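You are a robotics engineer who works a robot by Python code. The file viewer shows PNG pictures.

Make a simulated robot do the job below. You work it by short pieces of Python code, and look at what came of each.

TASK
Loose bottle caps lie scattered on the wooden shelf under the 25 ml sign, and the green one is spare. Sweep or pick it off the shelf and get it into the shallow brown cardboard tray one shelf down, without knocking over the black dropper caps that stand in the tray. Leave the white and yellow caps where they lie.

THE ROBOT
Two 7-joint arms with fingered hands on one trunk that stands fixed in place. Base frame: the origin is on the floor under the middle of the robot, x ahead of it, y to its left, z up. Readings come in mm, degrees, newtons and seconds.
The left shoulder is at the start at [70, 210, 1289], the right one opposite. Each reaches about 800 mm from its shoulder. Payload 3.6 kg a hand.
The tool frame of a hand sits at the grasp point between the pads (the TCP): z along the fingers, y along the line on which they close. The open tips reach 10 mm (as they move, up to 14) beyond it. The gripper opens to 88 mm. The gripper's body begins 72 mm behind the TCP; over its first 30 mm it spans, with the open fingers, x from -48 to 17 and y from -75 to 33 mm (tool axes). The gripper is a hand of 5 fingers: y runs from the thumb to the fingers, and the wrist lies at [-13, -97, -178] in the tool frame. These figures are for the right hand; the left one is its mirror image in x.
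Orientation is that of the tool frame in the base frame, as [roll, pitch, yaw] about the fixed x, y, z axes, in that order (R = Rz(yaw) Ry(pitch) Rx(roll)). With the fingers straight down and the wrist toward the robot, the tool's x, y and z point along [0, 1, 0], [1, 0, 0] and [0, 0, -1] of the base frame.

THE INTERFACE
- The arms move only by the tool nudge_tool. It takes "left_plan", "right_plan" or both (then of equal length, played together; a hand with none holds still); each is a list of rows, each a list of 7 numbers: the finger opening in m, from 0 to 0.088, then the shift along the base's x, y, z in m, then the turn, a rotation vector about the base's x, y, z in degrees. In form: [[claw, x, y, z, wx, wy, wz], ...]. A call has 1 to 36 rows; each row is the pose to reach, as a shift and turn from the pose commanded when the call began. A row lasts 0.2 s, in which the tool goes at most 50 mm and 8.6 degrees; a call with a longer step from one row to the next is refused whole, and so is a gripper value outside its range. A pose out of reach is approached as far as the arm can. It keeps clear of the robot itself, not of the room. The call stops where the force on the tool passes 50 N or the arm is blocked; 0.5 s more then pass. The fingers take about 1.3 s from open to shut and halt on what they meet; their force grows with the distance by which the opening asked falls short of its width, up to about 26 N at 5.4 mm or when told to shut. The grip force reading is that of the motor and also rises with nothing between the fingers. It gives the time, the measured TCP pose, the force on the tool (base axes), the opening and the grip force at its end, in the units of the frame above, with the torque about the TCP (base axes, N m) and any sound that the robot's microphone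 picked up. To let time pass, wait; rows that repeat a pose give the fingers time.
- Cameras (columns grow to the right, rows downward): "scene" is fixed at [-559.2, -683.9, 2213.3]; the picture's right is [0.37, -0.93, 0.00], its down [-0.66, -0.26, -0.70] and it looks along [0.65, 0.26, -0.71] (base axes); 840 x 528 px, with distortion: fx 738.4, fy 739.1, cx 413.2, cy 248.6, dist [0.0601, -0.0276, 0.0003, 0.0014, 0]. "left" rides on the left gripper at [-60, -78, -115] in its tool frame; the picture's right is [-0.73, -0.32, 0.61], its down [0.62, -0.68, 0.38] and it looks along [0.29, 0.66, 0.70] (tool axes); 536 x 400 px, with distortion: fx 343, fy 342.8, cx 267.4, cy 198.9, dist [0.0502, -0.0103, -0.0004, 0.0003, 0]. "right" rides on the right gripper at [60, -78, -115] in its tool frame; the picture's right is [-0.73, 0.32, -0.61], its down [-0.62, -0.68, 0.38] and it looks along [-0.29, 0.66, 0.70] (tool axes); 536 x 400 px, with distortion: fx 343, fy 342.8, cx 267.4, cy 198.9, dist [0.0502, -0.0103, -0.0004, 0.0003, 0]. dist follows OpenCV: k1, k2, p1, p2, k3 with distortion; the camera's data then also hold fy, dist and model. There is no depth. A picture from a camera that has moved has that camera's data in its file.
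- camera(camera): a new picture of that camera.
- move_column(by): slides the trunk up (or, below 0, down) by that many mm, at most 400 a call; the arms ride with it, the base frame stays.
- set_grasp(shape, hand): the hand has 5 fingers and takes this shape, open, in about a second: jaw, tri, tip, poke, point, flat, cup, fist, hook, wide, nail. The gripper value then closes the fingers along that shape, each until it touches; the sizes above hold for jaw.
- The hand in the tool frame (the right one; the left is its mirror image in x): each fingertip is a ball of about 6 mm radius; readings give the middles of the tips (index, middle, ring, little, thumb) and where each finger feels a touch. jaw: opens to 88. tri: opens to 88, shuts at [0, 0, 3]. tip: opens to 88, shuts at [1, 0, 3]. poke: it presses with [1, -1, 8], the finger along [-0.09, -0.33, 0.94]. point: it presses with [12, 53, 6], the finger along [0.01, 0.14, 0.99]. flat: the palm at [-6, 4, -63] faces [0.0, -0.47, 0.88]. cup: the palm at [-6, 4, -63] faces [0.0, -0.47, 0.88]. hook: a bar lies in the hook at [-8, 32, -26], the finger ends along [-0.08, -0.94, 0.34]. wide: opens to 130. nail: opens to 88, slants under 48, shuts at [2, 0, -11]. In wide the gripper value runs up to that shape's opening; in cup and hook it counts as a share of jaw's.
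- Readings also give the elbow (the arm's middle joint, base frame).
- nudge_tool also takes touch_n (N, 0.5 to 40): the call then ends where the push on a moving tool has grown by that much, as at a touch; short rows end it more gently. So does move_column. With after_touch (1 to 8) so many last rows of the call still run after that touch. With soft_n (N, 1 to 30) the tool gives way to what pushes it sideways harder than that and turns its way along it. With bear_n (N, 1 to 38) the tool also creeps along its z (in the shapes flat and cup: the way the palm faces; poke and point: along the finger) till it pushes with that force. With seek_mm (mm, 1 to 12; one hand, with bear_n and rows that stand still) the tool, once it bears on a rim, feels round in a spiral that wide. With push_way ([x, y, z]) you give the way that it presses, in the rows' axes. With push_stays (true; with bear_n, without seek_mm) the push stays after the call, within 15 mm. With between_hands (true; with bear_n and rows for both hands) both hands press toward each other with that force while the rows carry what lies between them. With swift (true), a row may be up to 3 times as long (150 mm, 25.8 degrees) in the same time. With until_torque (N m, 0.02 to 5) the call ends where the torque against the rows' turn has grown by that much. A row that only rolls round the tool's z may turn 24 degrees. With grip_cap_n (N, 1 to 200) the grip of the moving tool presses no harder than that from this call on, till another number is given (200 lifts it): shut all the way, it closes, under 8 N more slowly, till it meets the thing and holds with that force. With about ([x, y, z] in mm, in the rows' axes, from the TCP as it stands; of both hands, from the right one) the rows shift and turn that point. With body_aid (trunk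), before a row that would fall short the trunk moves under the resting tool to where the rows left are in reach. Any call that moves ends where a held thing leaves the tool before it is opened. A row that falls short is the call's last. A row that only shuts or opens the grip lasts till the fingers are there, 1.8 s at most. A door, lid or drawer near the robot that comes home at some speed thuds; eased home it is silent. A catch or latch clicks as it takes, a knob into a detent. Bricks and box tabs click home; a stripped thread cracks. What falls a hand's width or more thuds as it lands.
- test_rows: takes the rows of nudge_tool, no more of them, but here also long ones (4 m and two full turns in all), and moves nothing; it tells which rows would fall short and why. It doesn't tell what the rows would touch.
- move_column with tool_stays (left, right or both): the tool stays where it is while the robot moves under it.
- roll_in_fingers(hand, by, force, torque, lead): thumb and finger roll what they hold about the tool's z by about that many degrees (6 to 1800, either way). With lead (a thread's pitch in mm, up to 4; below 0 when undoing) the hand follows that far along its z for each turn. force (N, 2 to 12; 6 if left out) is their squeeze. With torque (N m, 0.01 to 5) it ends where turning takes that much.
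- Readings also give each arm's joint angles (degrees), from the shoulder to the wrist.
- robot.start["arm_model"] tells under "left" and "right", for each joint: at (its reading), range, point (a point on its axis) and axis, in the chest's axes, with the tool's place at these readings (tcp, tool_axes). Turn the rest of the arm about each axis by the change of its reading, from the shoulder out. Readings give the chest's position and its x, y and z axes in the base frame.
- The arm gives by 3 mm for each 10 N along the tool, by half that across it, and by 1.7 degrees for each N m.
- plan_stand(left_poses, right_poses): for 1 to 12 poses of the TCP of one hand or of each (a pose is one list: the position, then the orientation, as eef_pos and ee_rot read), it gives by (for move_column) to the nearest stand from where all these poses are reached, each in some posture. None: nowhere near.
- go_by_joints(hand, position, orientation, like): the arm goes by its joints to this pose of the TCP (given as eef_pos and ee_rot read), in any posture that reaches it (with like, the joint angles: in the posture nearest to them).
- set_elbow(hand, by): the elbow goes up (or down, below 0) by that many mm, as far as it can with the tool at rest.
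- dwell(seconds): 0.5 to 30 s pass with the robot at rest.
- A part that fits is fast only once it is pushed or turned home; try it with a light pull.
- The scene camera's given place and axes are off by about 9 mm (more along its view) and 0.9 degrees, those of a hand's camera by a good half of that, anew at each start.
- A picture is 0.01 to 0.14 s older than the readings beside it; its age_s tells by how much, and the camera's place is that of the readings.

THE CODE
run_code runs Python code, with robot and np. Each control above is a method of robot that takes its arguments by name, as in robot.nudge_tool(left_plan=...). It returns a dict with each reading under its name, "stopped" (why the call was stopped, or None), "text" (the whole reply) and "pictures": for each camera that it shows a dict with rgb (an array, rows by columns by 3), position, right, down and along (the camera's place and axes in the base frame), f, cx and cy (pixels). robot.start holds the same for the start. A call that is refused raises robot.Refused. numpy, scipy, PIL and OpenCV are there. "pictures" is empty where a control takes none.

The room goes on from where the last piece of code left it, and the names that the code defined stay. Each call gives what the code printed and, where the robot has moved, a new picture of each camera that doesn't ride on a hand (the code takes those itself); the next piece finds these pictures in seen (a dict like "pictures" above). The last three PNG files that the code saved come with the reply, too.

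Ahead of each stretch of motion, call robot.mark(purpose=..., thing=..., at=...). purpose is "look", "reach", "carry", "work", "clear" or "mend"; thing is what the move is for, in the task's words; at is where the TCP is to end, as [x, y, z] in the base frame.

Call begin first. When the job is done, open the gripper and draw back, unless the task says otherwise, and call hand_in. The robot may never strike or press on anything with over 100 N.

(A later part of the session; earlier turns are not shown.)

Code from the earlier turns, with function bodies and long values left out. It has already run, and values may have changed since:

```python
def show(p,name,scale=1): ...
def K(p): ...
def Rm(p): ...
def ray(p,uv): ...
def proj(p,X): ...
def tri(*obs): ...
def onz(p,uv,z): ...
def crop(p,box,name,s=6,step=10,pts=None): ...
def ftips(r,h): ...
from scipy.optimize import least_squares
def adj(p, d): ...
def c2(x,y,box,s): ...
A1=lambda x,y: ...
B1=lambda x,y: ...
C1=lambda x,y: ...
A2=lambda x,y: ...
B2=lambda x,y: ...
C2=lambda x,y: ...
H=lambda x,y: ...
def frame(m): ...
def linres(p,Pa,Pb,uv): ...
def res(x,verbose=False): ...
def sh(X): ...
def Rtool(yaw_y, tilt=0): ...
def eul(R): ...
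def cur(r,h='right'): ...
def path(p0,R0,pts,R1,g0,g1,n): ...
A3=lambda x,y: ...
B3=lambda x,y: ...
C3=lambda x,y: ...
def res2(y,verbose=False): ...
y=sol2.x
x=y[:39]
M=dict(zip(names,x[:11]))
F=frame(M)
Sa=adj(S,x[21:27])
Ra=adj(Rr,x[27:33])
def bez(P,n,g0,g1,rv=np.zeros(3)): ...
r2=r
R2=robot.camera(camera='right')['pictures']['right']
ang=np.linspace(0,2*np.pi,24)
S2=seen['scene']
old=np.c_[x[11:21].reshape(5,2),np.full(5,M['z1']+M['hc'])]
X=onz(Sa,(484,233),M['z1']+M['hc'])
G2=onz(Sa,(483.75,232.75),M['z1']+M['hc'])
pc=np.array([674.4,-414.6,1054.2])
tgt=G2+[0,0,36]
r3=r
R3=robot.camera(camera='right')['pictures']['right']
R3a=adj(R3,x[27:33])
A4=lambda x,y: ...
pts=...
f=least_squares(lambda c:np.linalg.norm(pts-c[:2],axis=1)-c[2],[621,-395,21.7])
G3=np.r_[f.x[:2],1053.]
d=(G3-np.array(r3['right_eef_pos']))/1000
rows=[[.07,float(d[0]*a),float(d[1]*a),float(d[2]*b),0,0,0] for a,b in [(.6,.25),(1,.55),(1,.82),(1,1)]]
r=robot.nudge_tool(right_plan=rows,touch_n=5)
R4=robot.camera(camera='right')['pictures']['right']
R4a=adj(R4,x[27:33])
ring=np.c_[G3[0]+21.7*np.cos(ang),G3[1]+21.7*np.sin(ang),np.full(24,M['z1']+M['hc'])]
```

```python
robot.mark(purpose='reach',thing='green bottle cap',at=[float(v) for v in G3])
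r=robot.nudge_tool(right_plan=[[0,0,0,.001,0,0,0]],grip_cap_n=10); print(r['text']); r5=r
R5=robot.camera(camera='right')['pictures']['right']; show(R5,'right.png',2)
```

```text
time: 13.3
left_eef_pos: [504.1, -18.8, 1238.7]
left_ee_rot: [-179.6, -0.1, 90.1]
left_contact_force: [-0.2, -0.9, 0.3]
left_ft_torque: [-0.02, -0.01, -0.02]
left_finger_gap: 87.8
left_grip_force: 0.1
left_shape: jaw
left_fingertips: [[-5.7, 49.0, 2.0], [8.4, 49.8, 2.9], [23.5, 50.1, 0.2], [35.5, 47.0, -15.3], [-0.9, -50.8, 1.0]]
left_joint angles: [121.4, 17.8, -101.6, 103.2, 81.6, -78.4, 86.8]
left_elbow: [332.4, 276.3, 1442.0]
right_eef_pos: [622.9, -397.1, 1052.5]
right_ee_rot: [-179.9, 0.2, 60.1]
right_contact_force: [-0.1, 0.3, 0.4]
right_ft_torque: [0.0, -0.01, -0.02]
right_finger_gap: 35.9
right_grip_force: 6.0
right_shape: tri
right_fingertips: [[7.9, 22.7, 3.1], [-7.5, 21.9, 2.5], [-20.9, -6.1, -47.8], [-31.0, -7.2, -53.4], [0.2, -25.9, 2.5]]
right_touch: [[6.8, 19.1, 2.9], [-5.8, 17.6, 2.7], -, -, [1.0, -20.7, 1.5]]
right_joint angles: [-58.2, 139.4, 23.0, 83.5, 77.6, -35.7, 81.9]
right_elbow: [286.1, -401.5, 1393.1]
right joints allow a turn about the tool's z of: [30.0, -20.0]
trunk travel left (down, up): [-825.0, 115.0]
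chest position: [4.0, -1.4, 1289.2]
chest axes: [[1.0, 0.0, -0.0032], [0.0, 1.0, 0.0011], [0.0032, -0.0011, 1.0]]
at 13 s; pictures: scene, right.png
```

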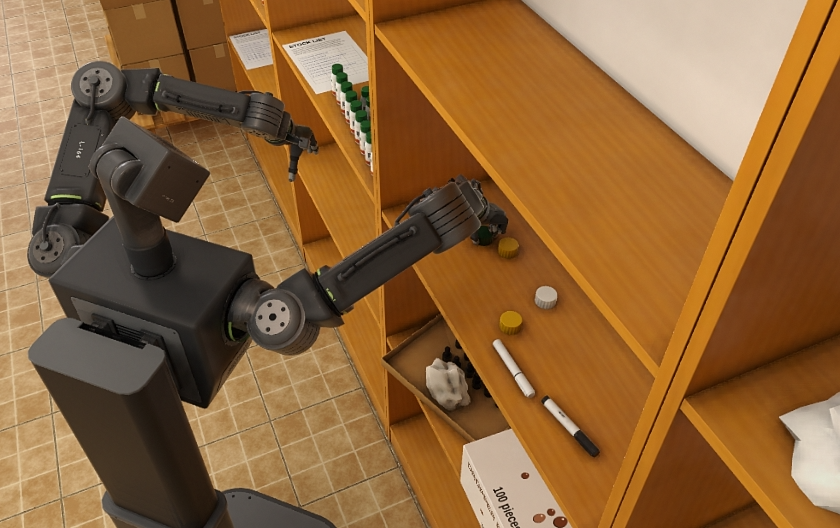

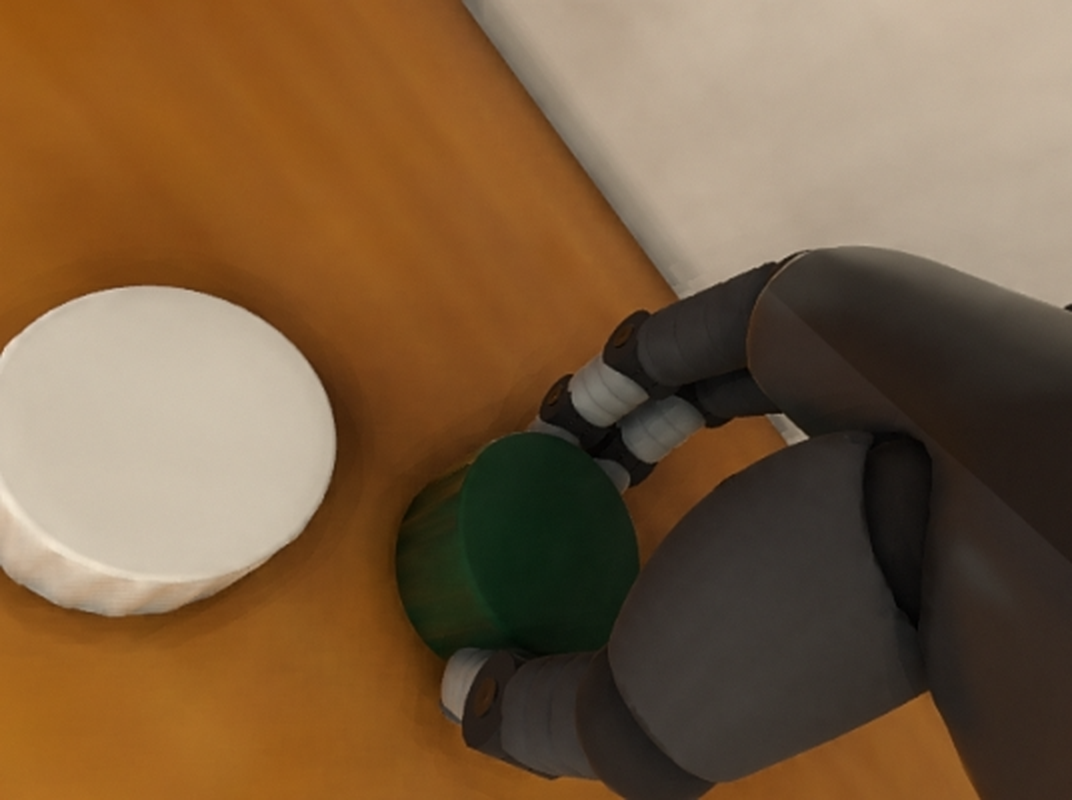

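```python
FLs=sh(y[41:44]);RLs=sh(y[44:47]); e2=(RLs-FLs)[:2];e2/=np.linalg.norm(e2);e1=np.array([e2[1],-e2[0]])
def TR(s,t,z): q=FLs[:2]+s*e1+t*e2; return F(q[0],q[1],z)
def tr(X): q=sh(X)[:2]-FLs[:2]; return np.array([q@e1,q@e2,X[2]])
p0=np.array(r5['right_eef_pos']); a0=sh(p0); print(a0)
out=F(185,-85,1095)
rows_out=bez([p0,p0+[0,0,75],F(188,140,1105),out],12,0,0,[0,0,5])
for q in np.array(rows_out): print(sh(p0+q[1:4]*1000))
T=TR(48,78,572); print('T',T,sh(T))
rows2=bez([out,TR(48,60,1085),T+[0,0,480],T+[0,0,400]],10,0,0)
full=rows_out+[[0]+list(np.array(q[1:4])+(out-p0)/1000)+[0,0,5] for q in rows2]
print(robot.test_rows(right_plan=[[float(v) for v in q] for q in full])['text'])
# paper and droppers in tray coordinates
for a,b in [(C1(346,661),B3(402,350)),(C1(295,668),B3(338,405)),(C1(393,624),B3(464,285))]:
    X,e=tri((Ra,a),(Sa,b)); print(tr(X),e)
```

```text
[ 189.4  175.9 1052.5]
[ 189.4  175.6 1064. ]
[ 189.3  172.2 1082.4]
[ 188.9  156.3 1100.1]
[ 188.3  128.2 1105.7]
[ 187.7   96.4 1105.7]
[ 187.2   63.3 1104. ]
[ 186.6   30.2 1101.7]
[ 186.2   -1.5 1099.6]
[ 185.7  -30.3 1097.8]
[ 185.4  -54.8 1096.5]
[ 185.2  -73.5 1095.5]
[ 185.  -85. 1095.]
T [ 589.2 -241.   572. ] [102.4  42.  572. ]
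right hand would fall short: row 20, 21, 22 (row 20: joint 1, 2 at its end (1 is at the shoulder); short by 11.0 mm and 0.0 degrees; another posture of the arm reaches the last pose; with body_aid the robot looks for a place from which the rows are in reach)
right fingertips at the last pose, as now bent (base frame): [[614.0, -242.0, 970.0], [606.0, -256.0, 970.0], [575.0, -256.0, 1021.0], [570.0, -265.0, 1026.0], [566.0, -229.0, 971.0]]
[129.7  78.6 638.2] [0.3, 0.3]
[111.6  59.6 599.1] [1.2, 1.2]
[113.6 134.  618.5] [1.1, 1.1]
at 13 s; pictures: scene
```

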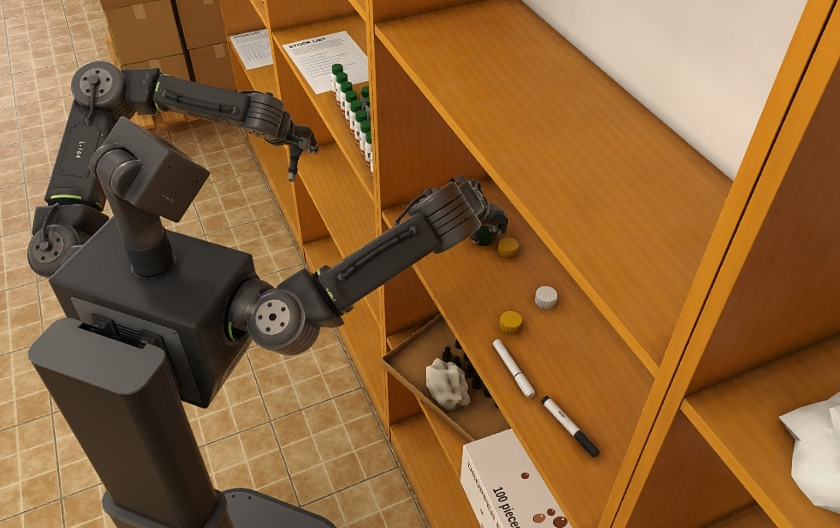

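```python
for dz in [440,470,500]:
    rows2=bez([out,TR(48,60,1095),T+[0,0,dz+40],T+[0,0,dz]],8,0,0)
    full=rows_out+[[0]+list(np.array(q[1:4])+(out-p0)/1000)+[0,0,5] for q in rows2]
    print(dz,robot.test_rows(right_plan=[[float(v) for v in q] for q in full])['text'].split('\n')[0])
```

```text
440 every row is in reach
470 every row is in reach
500 every row is in reach
at 13 s; pictures: scene
```

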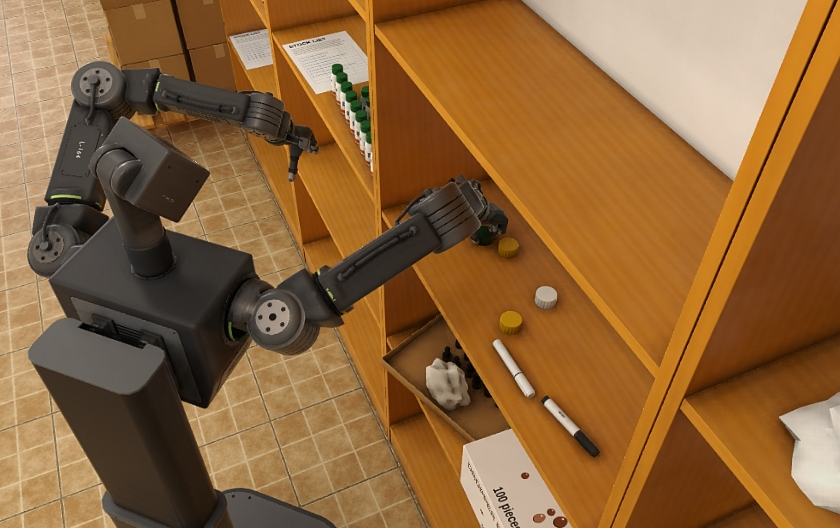

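```python
out=F(185,-90,1095)
rows_out=bez([p0,p0+[0,0,75],F(188,140,1105),out],12,0,0,[0,0,5])
robot.mark(purpose='carry',thing='green bottle cap',at=[float(v) for v in out])
r=robot.nudge_tool(right_plan=rows_out); print(r['text']); r6=r
print('elbow',sh(r['right_elbow']),'tcp',sh(r['right_eef_pos']))
R6=robot.camera(camera='right')['pictures']['right']; show(R6,'right.png',2)
```

```text
time: 16.2
left_eef_pos: [504.0, -18.2, 1238.7]
left_ee_rot: [-179.6, 0.0, 90.1]
left_contact_force: [-0.2, 0.2, 0.3]
left_ft_torque: [0.02, -0.01, -0.02]
left_finger_gap: 87.8
left_grip_force: 0.1
left_shape: jaw
left_fingertips: [[-5.7, 49.0, 2.0], [8.4, 49.8, 2.9], [23.5, 50.1, 0.2], [35.5, 47.0, -15.3], [-0.9, -50.8, 1.0]]
left_joint angles: [121.4, 17.8, -101.6, 103.0, 81.6, -78.4, 86.7]
left_elbow: [332.4, 276.3, 1442.0]
right_eef_pos: [438.0, -204.4, 1095.3]
right_ee_rot: [179.8, 0.3, 64.8]
right_contact_force: [0.4, 0.2, 0.5]
right_ft_torque: [0.01, -0.02, -0.02]
right_finger_gap: 33.4
right_grip_force: 10.0
right_shape: tri
right_fingertips: [[6.8, 23.2, 4.0], [-7.1, 21.3, 3.7], [-20.3, -3.8, -55.9], [-30.6, -4.4, -60.1], [-0.4, -24.9, 2.1]]
right_touch: [[7.1, 19.8, 4.1], [-5.9, 17.4, 3.4], -, -, [0.5, -21.0, 1.7]]
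right_joint angles: [-44.1, 140.6, 34.5, 136.9, 60.8, -66.8, 123.0]
right_elbow: [258.2, -390.7, 1452.4]
right joints allow a turn about the tool's z of: [20.0, -60.0]
trunk travel left (down, up): [-825.0, 115.0]
chest position: [3.4, -0.7, 1289.2]
chest axes: [[1.0, 0.0, -0.0027], [0.0, 1.0, 0.0005], [0.0027, -0.0005, 1.0]]
elbow [ 441.9  -87.3 1452.4] tcp [ 183.1  -91.  1095.3]
at 16 s; pictures: scene, right.png
```

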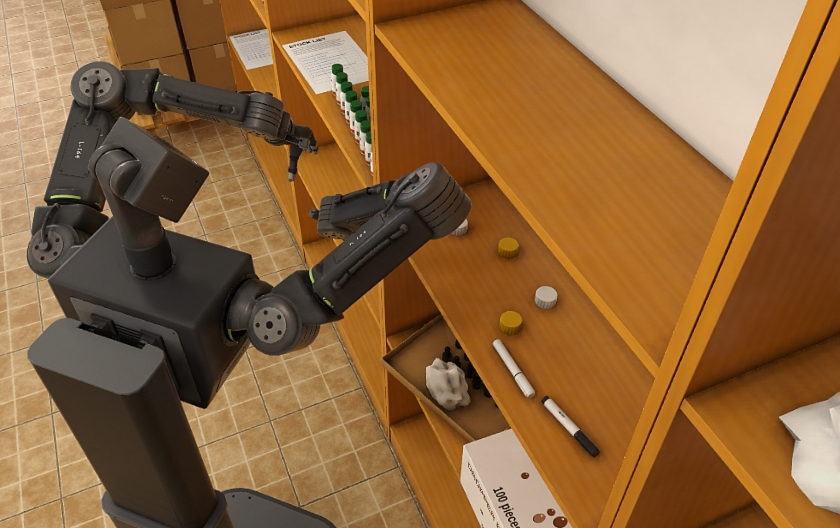

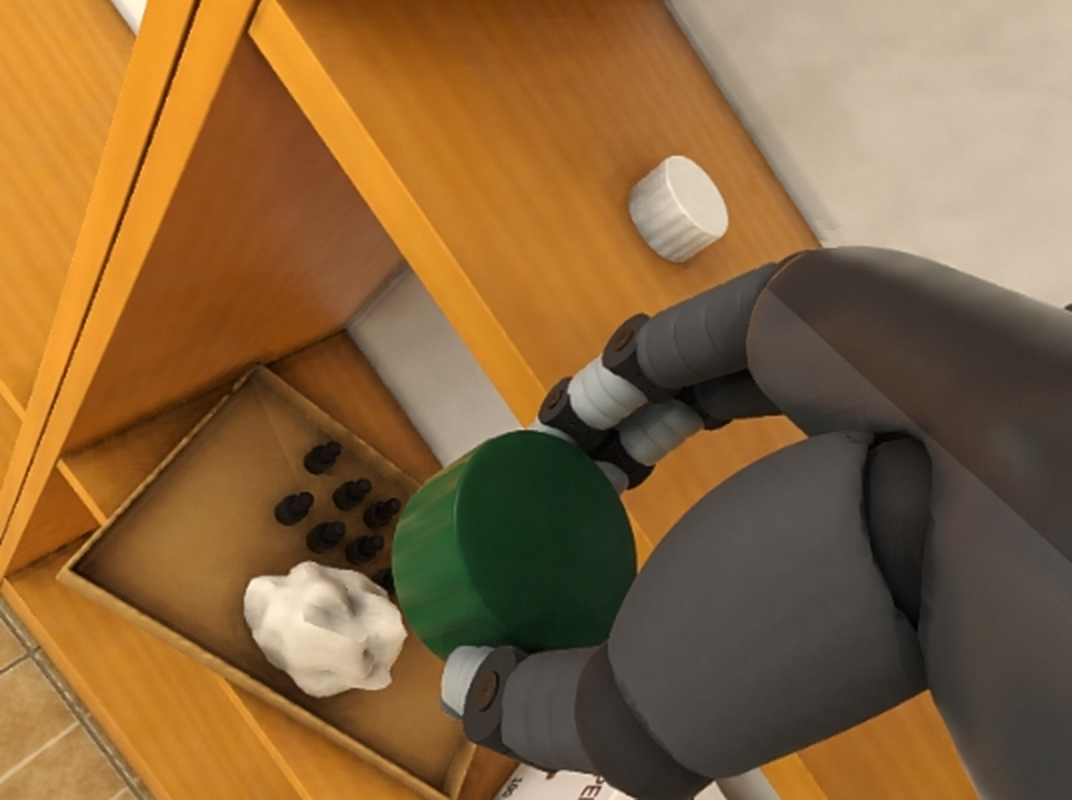

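```python
S6=seen['scene']; E=np.array(r6['right_elbow'])
o=np.array(Sa['position']); d=(E-o)/np.linalg.norm(E-o); u1=np.cross(d,[0,0,1]);u1/=np.linalg.norm(u1);u2=np.cross(d,u1)
circ=[E+60*(np.cos(a)*u1+np.sin(a)*u2) for a in np.linspace(0,2*np.pi,40)]
line=[F(a,0,E[2]) for a in np.linspace(300,600,40)]
crop(S6,(300,130,540,330),'a.png',5,20,proj(Sa,np.vstack([circ,line,[E]])))
# check tray pose in the new hand picture
R6a=adj(R6,x[27:33])
pts=[TR(s,t,586.4) for s,t in [(0,0),(0,117),(0,234),(100,0),(200,0),(375,0),(100,234)]]+[TR(48,78,559)]+[F(0,0,M['z0']),F(0,M['D'],M['z0']),F(0,0,M['z1']-M['t'])]
crop(R6,(0,0,270,400),'b.png',3,20,proj(R6a,pts))
print(tr(r6['right_eef_pos']))
```

```text
[  78.7  -74.5 1095.3]
at 16 s; pictures: a.png, b.png
```

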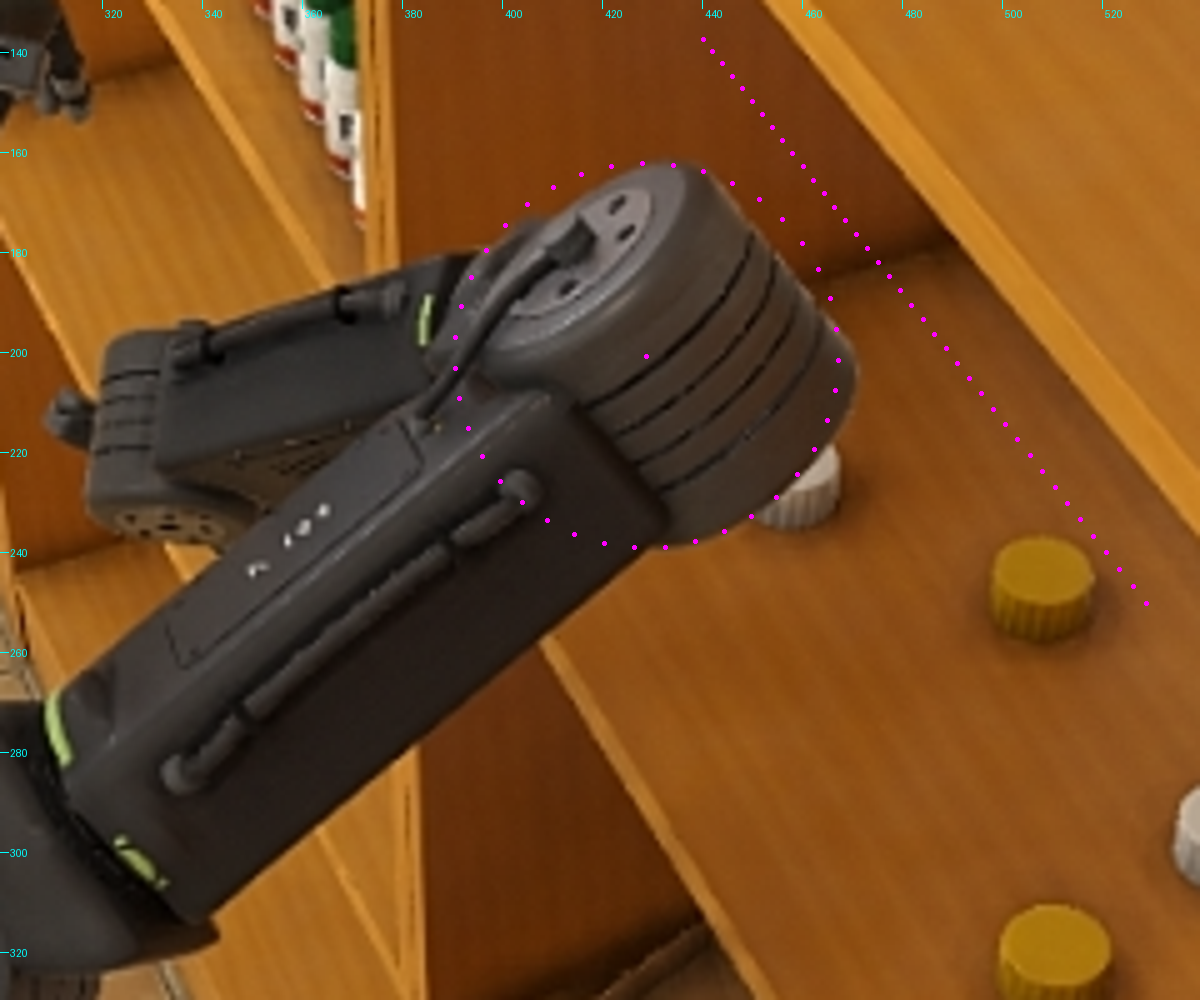

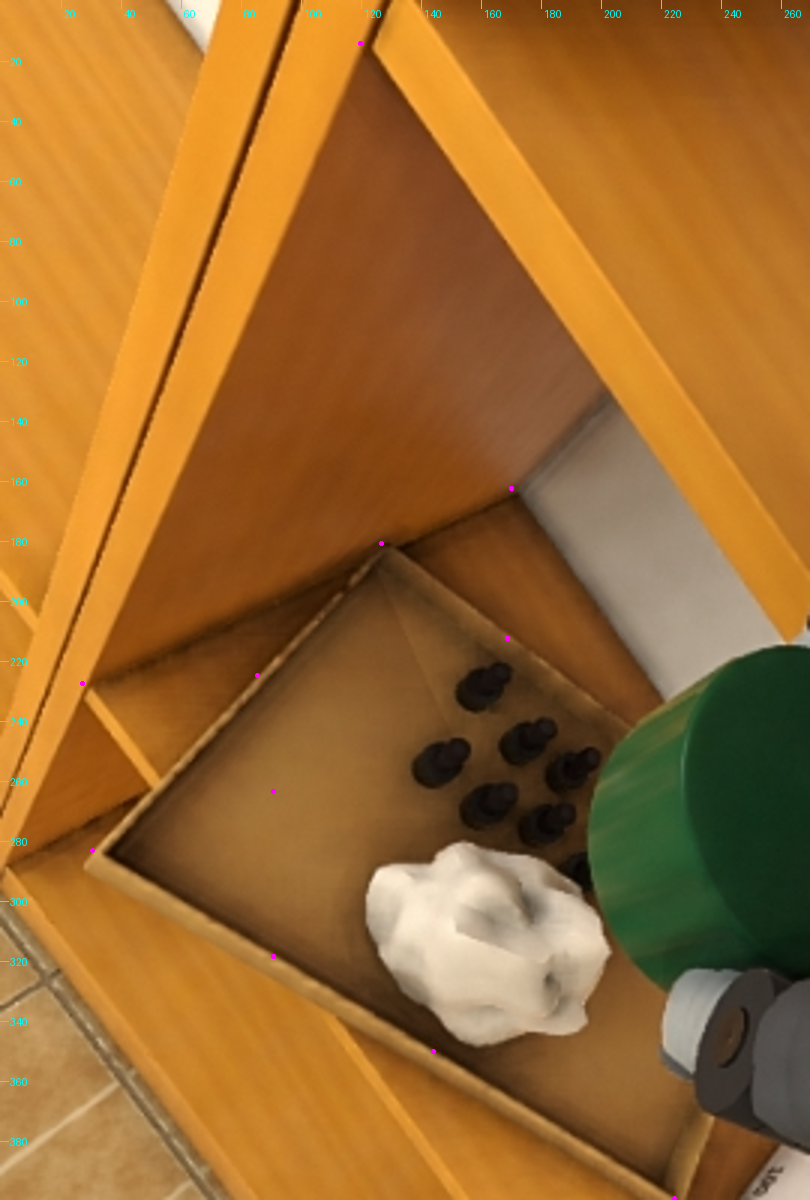

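```python
e=np.array(r6['right_eef_pos'])+[0,0,-470]
robot.mark(purpose='carry',thing='green bottle cap',at=[float(v) for v in e])
r=robot.move_column(by=-340); print(r['text']); r7=r
print('elbow',sh(r['right_elbow']),'tcp',sh(r['right_eef_pos']),'left',sh(r['left_eef_pos']))
```

```text
time: 20.9
left_eef_pos: [503.0, -18.2, 898.9]
left_ee_rot: [-179.7, 0.0, 90.1]
left_contact_force: [-0.5, 0.6, 0.8]
left_ft_torque: [0.04, 0.0, -0.01]
left_finger_gap: 87.8
left_grip_force: 0.0
left_shape: jaw
left_fingertips: [[-5.7, 49.0, 2.0], [8.4, 49.8, 2.9], [23.5, 50.1, 0.2], [35.5, 47.0, -15.3], [-0.9, -50.8, 1.0]]
left_joint angles: [121.3, 17.7, -101.9, 103.1, 81.4, -78.1, 86.9]
left_elbow: [328.7, 277.6, 1103.0]
right_eef_pos: [439.0, -204.8, 755.7]
right_ee_rot: [-180.0, 0.3, 64.9]
right_contact_force: [0.2, -0.4, -0.4]
right_ft_torque: [0.0, -0.03, 0.02]
right_finger_gap: 33.4
right_grip_force: 10.8
right_shape: tri
right_fingertips: [[6.8, 23.2, 4.0], [-7.1, 21.3, 3.7], [-20.3, -3.8, -55.9], [-30.6, -4.4, -60.1], [-0.4, -24.9, 2.1]]
right_touch: [[7.0, 19.3, 3.9], [-5.8, 16.9, 3.3], -, -, [1.4, -20.7, 2.4]]
right_joint angles: [-45.0, 140.3, 35.0, 136.6, 60.4, -67.1, 122.7]
right_elbow: [260.4, -393.1, 1109.9]
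trunk travel left (down, up): [-485.0, 455.0]
chest position: [2.6, -1.1, 951.4]
chest axes: [[1.0, 0.0, -0.0028], [0.0, 1.0, 0.0006], [0.0028, -0.0006, 1.0]]
elbow [ 442.1  -84.  1109.9] tcp [182.6 -90.1 755.7] left [   5.2 -176.2  898.9]
at 21 s; pictures: scene
```

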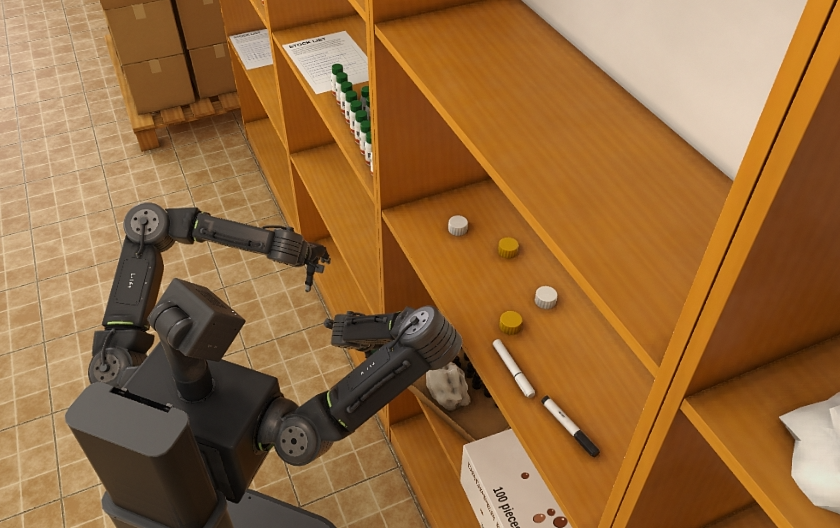

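```python
r=robot.move_column(by=-135); print(r['text']); r8=r
print('elbow',sh(r['right_elbow']),'tcp',sh(r['right_eef_pos']),'left',sh(r['left_eef_pos']))
R8=robot.camera(camera='right')['pictures']['right']; R8a=adj(R8,x[27:33])
crop(R8,(0,0,536,400),'b.png',2,20,proj(R8a,pts))
```

```text
time: 23.0
left_eef_pos: [502.5, -18.8, 764.7]
left_ee_rot: [-179.6, 0.0, 90.0]
left_contact_force: [-0.5, -0.3, 0.1]
left_ft_torque: [0.01, -0.01, 0.03]
left_finger_gap: 87.8
left_grip_force: 0.1
left_shape: jaw
left_fingertips: [[-5.7, 49.0, 2.0], [8.4, 49.8, 2.9], [23.5, 50.1, 0.2], [35.5, 47.0, -15.3], [-0.9, -50.8, 1.0]]
left_joint angles: [121.4, 17.7, -101.7, 102.8, 81.7, -78.2, 86.6]
left_elbow: [330.3, 276.5, 964.1]
right_eef_pos: [437.5, -205.3, 621.0]
right_ee_rot: [179.9, 0.3, 64.9]
right_contact_force: [-0.4, -0.6, -0.3]
right_ft_torque: [0.02, -0.01, 0.0]
right_finger_gap: 34.0
right_grip_force: 9.6
right_shape: tri
right_fingertips: [[7.7, 23.4, 3.3], [-7.1, 21.3, 3.7], [-21.6, -2.3, -55.3], [-30.6, -4.4, -60.1], [1.2, -24.8, 2.1]]
right_touch: [[7.9, 20.4, 3.1], [-5.8, 16.6, 2.9], -, -, [0.0, -20.8, 2.8]]
right_joint angles: [-44.5, 139.9, 35.3, 136.6, 61.0, -67.2, 122.1]
right_elbow: [257.3, -394.7, 975.5]
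trunk travel left (down, up): [-350.0, 590.0]
chest position: [3.2, -0.3, 814.4]
chest axes: [[1.0, 0.0, -0.0026], [0.0, 1.0, 0.0007], [0.0026, -0.0007, 1.0]]
elbow [445.4 -85.1 975.5] tcp [184.  -90.8 621. ] left [   5.9 -176.1  764.7]
at 23 s; pictures: scene, b.png
```

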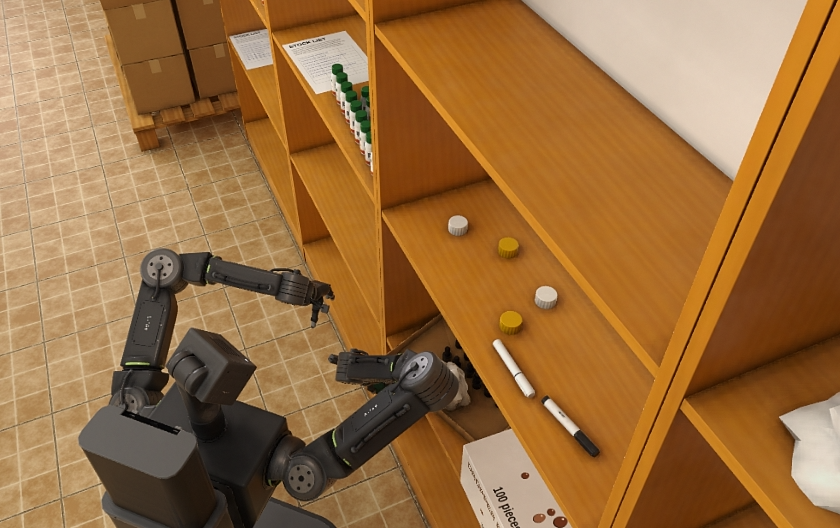

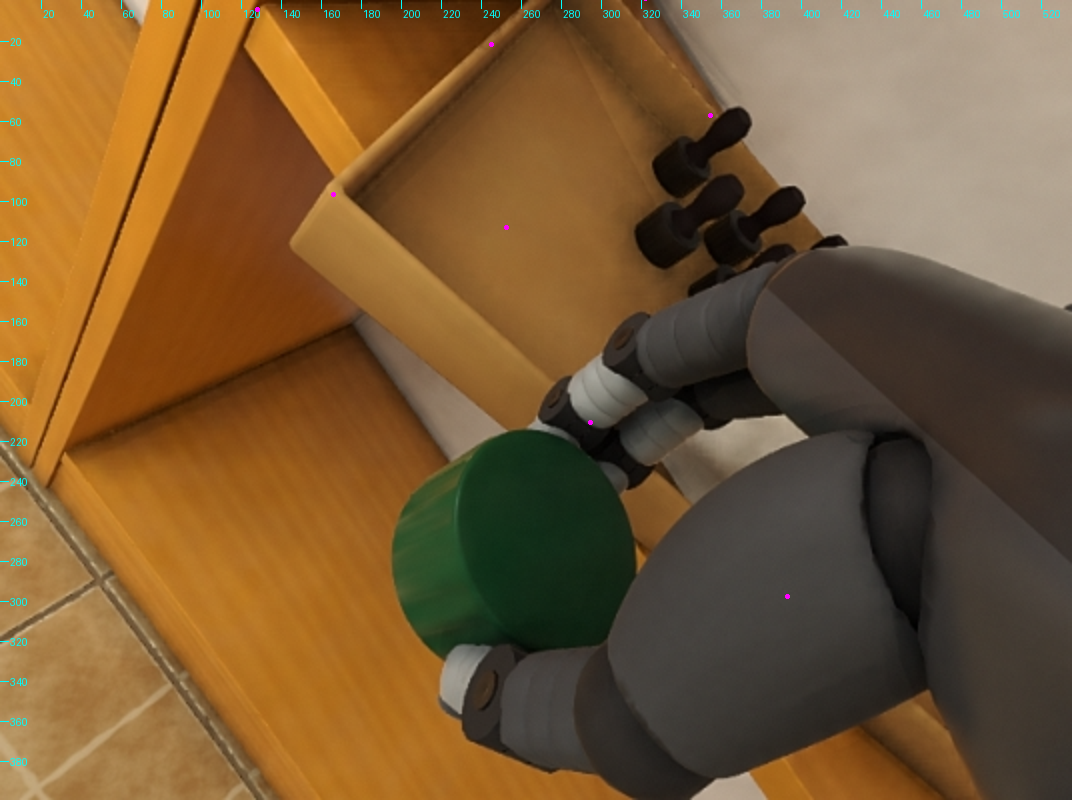

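```python
X,e=tri((R8a,H(336,184)),(R6a,C3(97,853)),(Sa,B3(72,347)));print('FL rim',X,tr(X),e)
X,e=tri((R8a,H(291,243)),(R6a,C3(85,865)));print('FL bottom',X,tr(X),e)
for a,b in [((729,187),(459,749)),((736,119),(502,673)),((791,198),(546,728))]:
    X,e=tri((R8a,H(*a)),(R6a,C3(*b)));print('dropper top',tr(X),e)
X,e=tri((R8a,H(244,45)),(R6a,C3(92,697)));print('shelf underside corner',sh(X),e)
for uv in [(355,203),(440,125),(540,35)]:
    print('floor edge',tr(onz(R8a,H(*uv),560)))
for uv in [(345,182),(430,100),(525,8)]:
    print('left rim',tr(onz(R8a,H(*uv),587)))
for uv in [(450,287),(555,378)]:
    print('front rim',tr(onz(R8a,H(*uv),587)))
p0=np.array(r8['right_eef_pos'])
above=TR(50,76,598)
rows=bez([p0,TR(56,-20,628),TR(50,70,632),above],8,0,0)
for q in np.array(rows): print(tr(p0+q[1:4]*1000))
print(robot.test_rows(right_plan=rows+[[0]+[float(v) for v in (TR(50,76,562)-p0)/1000]+[0,0,0]])['text'])
```

```text
FL rim [ 537.3 -164.7  590.9] [  0.8  -1.3 590.9] [1.6, 1.4, 0.5]
FL bottom [ 537.5 -163.5  561.5] [ -0.3  -1.6 561.5] [1.4, 1.4]
dropper top [110.8 140.3 608.3] [1.9, 1.9]
dropper top [104.8 199.4 607.2] [2.6, 2.6]
dropper top [148.7 186.5 607.5] [1.9, 1.9]
shelf underside corner [  2.7   2.1 540. ] [2.9, 2.9]
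floor edge [  2.6  30.2 560. ]
floor edge [  4.4  94.2 560. ]
floor edge [  8.4 206.5 560. ]
left rim [ -0.3   6.  587. ]
left rim [ -0.7  62.2 587. ]
left rim [ -1.2 156.7 587. ]
front rim [ 39.6   2.7 587. ]
front rim [ 82.2   3.6 587. ]
[ 75.6 -64.3 622.2]
[ 69.7 -46.2 624. ]
[ 63.6 -22.4 625.4]
[ 58.3   4.4 625.6]
[ 54.2  31.3 623.5]
[ 51.5  55.1 617.9]
[ 50.2  71.2 607.8]
[ 50.  76. 598.]
every row is in reach
right fingertips at the last pose, as now bent (base frame): [[611.0, -245.0, 558.0], [603.0, -257.0, 558.0], [576.0, -260.0, 616.0], [569.0, -268.0, 620.0], [565.0, -231.0, 559.0]]
at 23 s; pictures: scene
```

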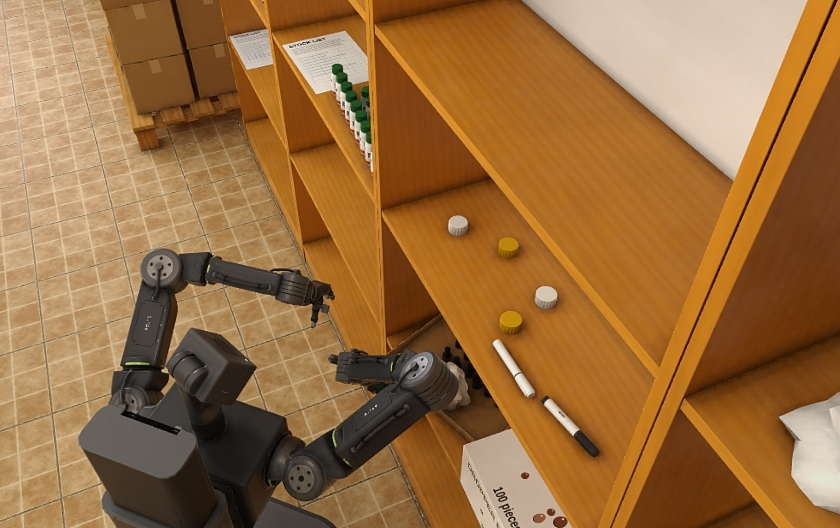

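```python
rows=bez([p0,TR(54,-20,634),TR(50,72,638),above],8,0,0)
robot.mark(purpose='carry',thing='green bottle cap',at=[float(v) for v in TR(50,76,577)])
r=robot.nudge_tool(right_plan=rows); print(r['text']); r9=r
print('elbow',sh(r['right_elbow']),'tcp',tr(r['right_eef_pos']))
R9=robot.camera(camera='right')['pictures']['right']; show(R9,'right.png',2)
```

```text
time: 25.1
left_eef_pos: [503.2, -18.0, 763.3]
left_ee_rot: [-179.6, 0.0, 90.1]
left_contact_force: [-0.5, 0.1, 1.0]
left_ft_torque: [0.02, -0.01, 0.0]
left_finger_gap: 87.8
left_grip_force: 0.1
left_shape: jaw
left_fingertips: [[-5.7, 49.0, 2.0], [8.4, 49.8, 2.9], [23.5, 50.1, 0.2], [35.5, 47.0, -15.3], [-0.9, -50.8, 1.0]]
left_joint angles: [121.5, 17.7, -101.7, 102.8, 81.8, -78.3, 86.6]
left_elbow: [330.3, 276.5, 964.1]
right_eef_pos: [584.5, -240.9, 597.9]
right_ee_rot: [180.0, 0.4, 65.0]
right_contact_force: [0.5, 0.6, -0.2]
right_ft_torque: [-0.01, 0.02, 0.0]
right_finger_gap: 34.0
right_grip_force: 9.8
right_shape: tri
right_fingertips: [[7.7, 23.4, 3.3], [-7.1, 21.3, 3.7], [-21.6, -2.3, -55.3], [-30.6, -4.4, -60.1], [0.8, -25.0, 1.9]]
right_touch: [[7.3, 18.6, 2.8], [-5.3, 16.8, 2.3], -, -, [0.1, -21.4, 2.2]]
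right_joint angles: [-58.3, 144.2, 38.3, 102.1, 66.7, -54.0, 99.7]
right_elbow: [302.0, -373.8, 930.1]
right joints allow a turn about the tool's z of: [20.0, -40.0]
trunk travel left (down, up): [-350.0, 590.0]
chest position: [2.2, -0.6, 813.1]
chest axes: [[1.0, 0.0, -0.0032], [0.0, 1.0, 0.0008], [0.0032, -0.0008, 1.0]]
elbow [399.1 -68.1 930.1] tcp [ 49.9  73.7 597.9]
at 25 s; pictures: scene, right.png
```

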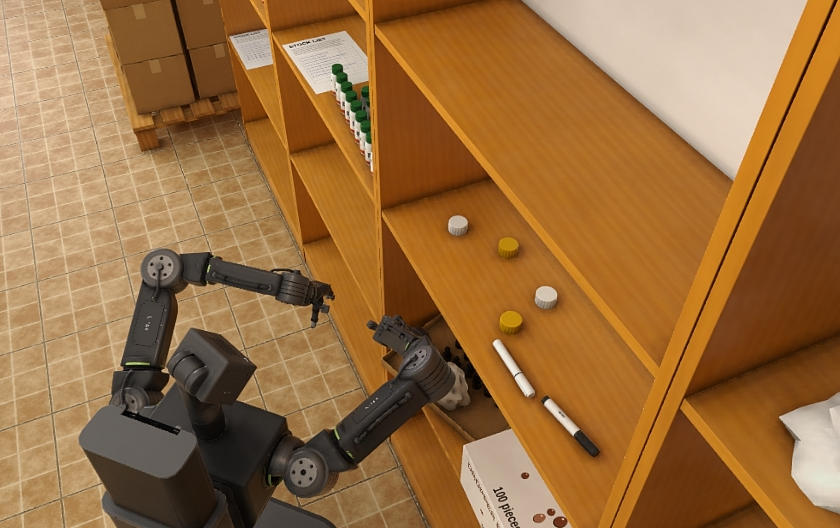

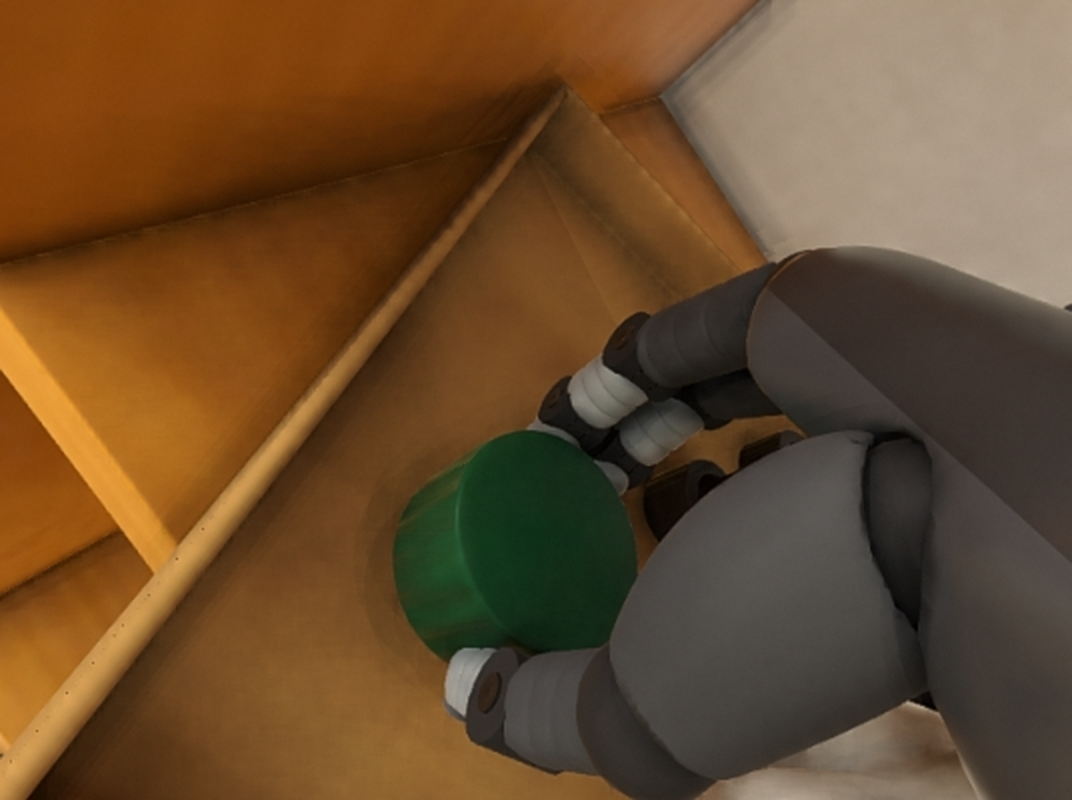

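```python
rows=[[0,0,0,-z/1000,0,0,0] for z in [5,10,14,17,20,22,24,26,28,30]]
r=robot.nudge_tool(right_plan=rows,touch_n=2.5); print(r['text']); r10=r
print('tcp',tr(r['right_eef_pos']))
R10=robot.camera(camera='right')['pictures']['right']; show(R10,'right.png',2)
```

```text
time: 27.2
left_eef_pos: [503.2, -17.8, 763.2]
left_ee_rot: [-179.6, 0.0, 90.1]
left_contact_force: [0.4, 0.5, 0.9]
left_ft_torque: [0.01, -0.02, 0.02]
left_finger_gap: 87.8
left_grip_force: 0.1
left_shape: jaw
left_fingertips: [[-5.7, 49.0, 2.0], [8.4, 49.8, 2.9], [23.5, 50.1, 0.2], [35.5, 47.0, -15.3], [-0.9, -50.8, 1.0]]
left_joint angles: [121.5, 17.7, -101.7, 102.8, 81.8, -78.3, 86.6]
left_elbow: [330.3, 276.5, 964.1]
right_eef_pos: [586.4, -242.3, 576.5]
right_ee_rot: [180.0, 0.3, 64.9]
right_contact_force: [-0.3, 0.3, 0.3]
right_ft_torque: [-0.01, -0.03, -0.02]
right_finger_gap: 34.1
right_grip_force: 10.0
right_shape: tri
right_fingertips: [[7.7, 23.4, 3.3], [-7.1, 21.3, 3.7], [-21.6, -2.3, -55.3], [-30.6, -4.4, -60.1], [0.8, -25.0, 1.9]]
right_touch: [[8.2, 19.0, 2.3], [-5.6, 16.9, 3.0], -, -, [1.4, -20.6, 2.6]]
right_joint angles: [-61.2, 144.8, 37.8, 101.3, 63.7, -52.7, 102.4]
right_elbow: [313.5, -372.6, 919.4]
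right joints allow a turn about the tool's z of: [10.0, -40.0]
trunk travel left (down, up): [-349.0, 591.0]
chest position: [2.0, -0.5, 813.1]
chest axes: [[1.0, 0.0001, -0.003], [-0.0001, 1.0, 0.0006], [0.003, -0.0006, 1.0]]
stopped in row 8 (right hand): the force on the tool changed by as much as was asked; the commanded pose now lies on the row's line, as far along as the tool got
tcp [ 50.4  76.  576.5]
at 27 s; pictures: scene, right.png
```

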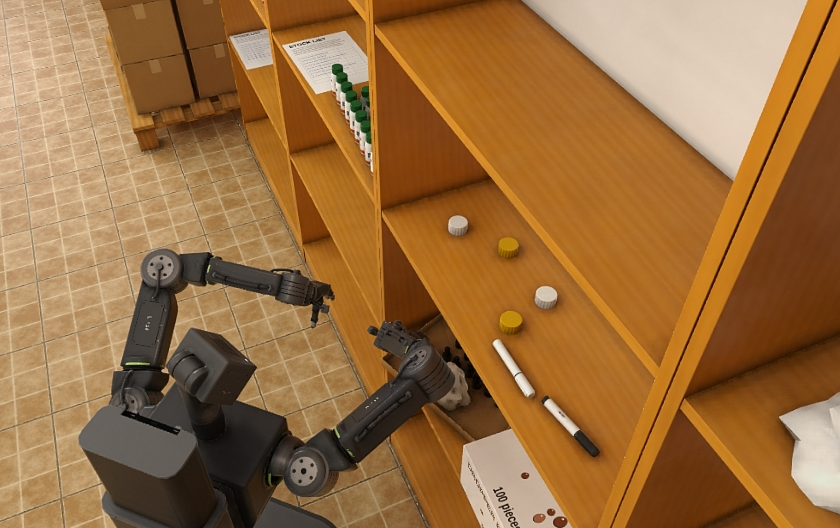

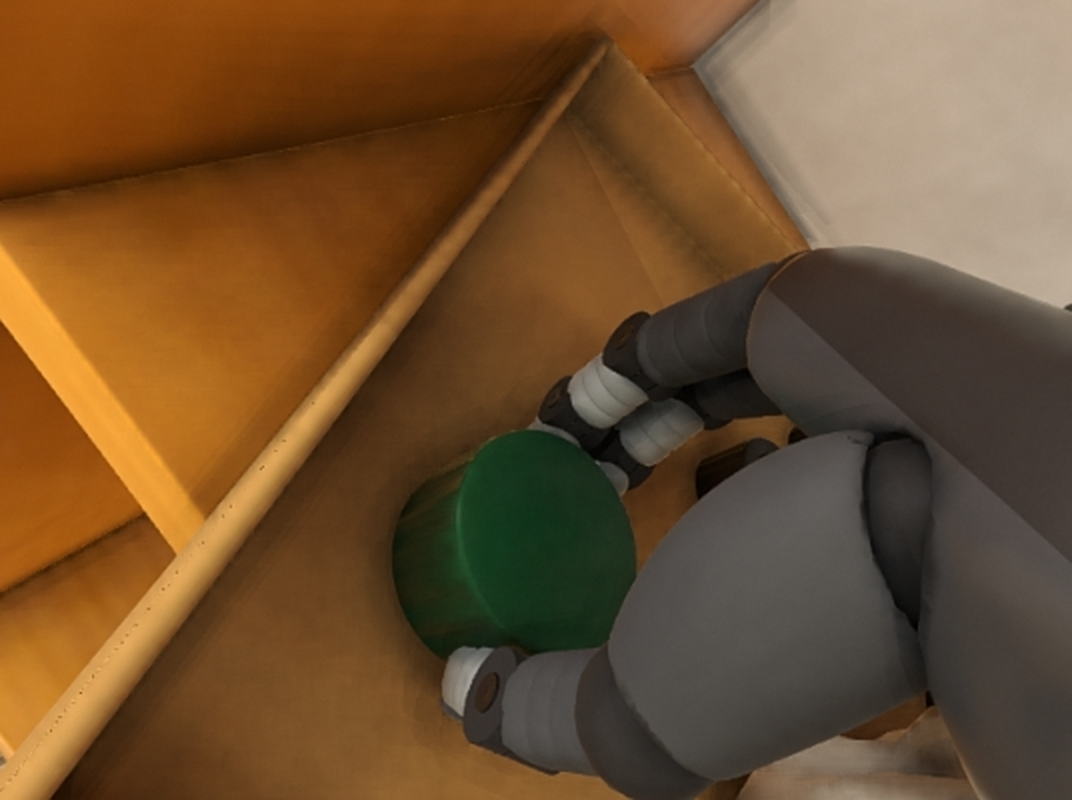

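```python
p0=np.array(r10['right_eef_pos']); end=TR(62,-85,645)
robot.mark(purpose='clear',thing='green bottle cap',at=[float(v) for v in end])
rows=[[.062,0,0,0,0,0,0]]
mv=bez([p0,p0+[0,0,75],TR(50,70,650),end],10,.062,.062)
for i,q in enumerate(mv):
    q[0]=float(.062+.026*np.clip((i-3)/5,0,1)); print(q[0],tr(p0+np.array(q[1:4])*1000))
r=robot.nudge_tool(right_plan=rows+mv); print(r['text']); r11=r
print('elbow',sh(r['right_elbow']),'tcp',sh(r['right_eef_pos']))
R11=robot.camera(camera='right')['pictures']['right']; show(R11,'right.png',2)
L11=robot.camera(camera='left')['pictures']['left']; show(L11,'left.png',2)
```

```text
0.062 [ 50.4  76.  587. ]
0.062 [ 50.4  75.2 604.7]
0.062 [ 50.7  69.7 627. ]
0.062 [ 52.   49.  642.4]
0.0672 [ 54.   21.  646.4]
0.07239999999999999 [ 56.1  -7.3 647. ]
0.0776 [ 58.1 -33.9 646.6]
0.0828 [ 59.8 -56.9 645.9]
0.088 [ 61.2 -74.5 645.3]
0.088 [ 62. -85. 645.]
time: 31.1
left_eef_pos: [503.2, -17.9, 763.2]
left_ee_rot: [-179.6, 0.0, 90.0]
left_contact_force: [-0.3, 0.5, -0.4]
left_ft_torque: [0.0, 0.01, 0.02]
left_finger_gap: 87.8
left_grip_force: 0.1
left_shape: jaw
left_fingertips: [[-5.7, 49.0, 2.0], [8.4, 49.8, 2.9], [23.5, 50.1, 0.2], [35.5, 47.0, -15.3], [-0.9, -50.8, 1.0]]
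left_joint angles: [121.5, 17.6, -101.6, 102.7, 81.9, -78.3, 86.4]
left_elbow: [328.8, 277.9, 965.1]
right_eef_pos: [436.5, -183.2, 644.4]
right_ee_rot: [180.0, 0.3, 64.9]
right_contact_force: [0.8, -1.4, 0.5]
right_ft_torque: [-0.06, 0.02, -0.01]
right_finger_gap: 86.0
right_grip_force: 0.1
right_shape: tri
right_fingertips: [[6.7, 48.7, 2.3], [-6.8, 50.5, 2.5], [-21.5, -6.7, -47.0], [-31.0, -7.3, -52.1], [-0.5, -50.5, 1.4]]
right_joint angles: [-45.8, 139.8, 43.8, 136.1, 67.0, -72.6, 119.5]
right_elbow: [263.7, -392.2, 972.5]
right joints allow a turn about the tool's z of: [20.0, -60.0]
trunk travel left (down, up): [-349.0, 591.0]
chest position: [2.8, -0.4, 812.8]
chest axes: [[1.0, 0.0, -0.0028], [0.0, 1.0, 0.0007], [0.0028, -0.0007, 1.0]]
elbow [439.1 -82.3 972.5] tcp [ 169.1 -107.1  644.4]
at 31 s; pictures: scene, right.png, left.png
```

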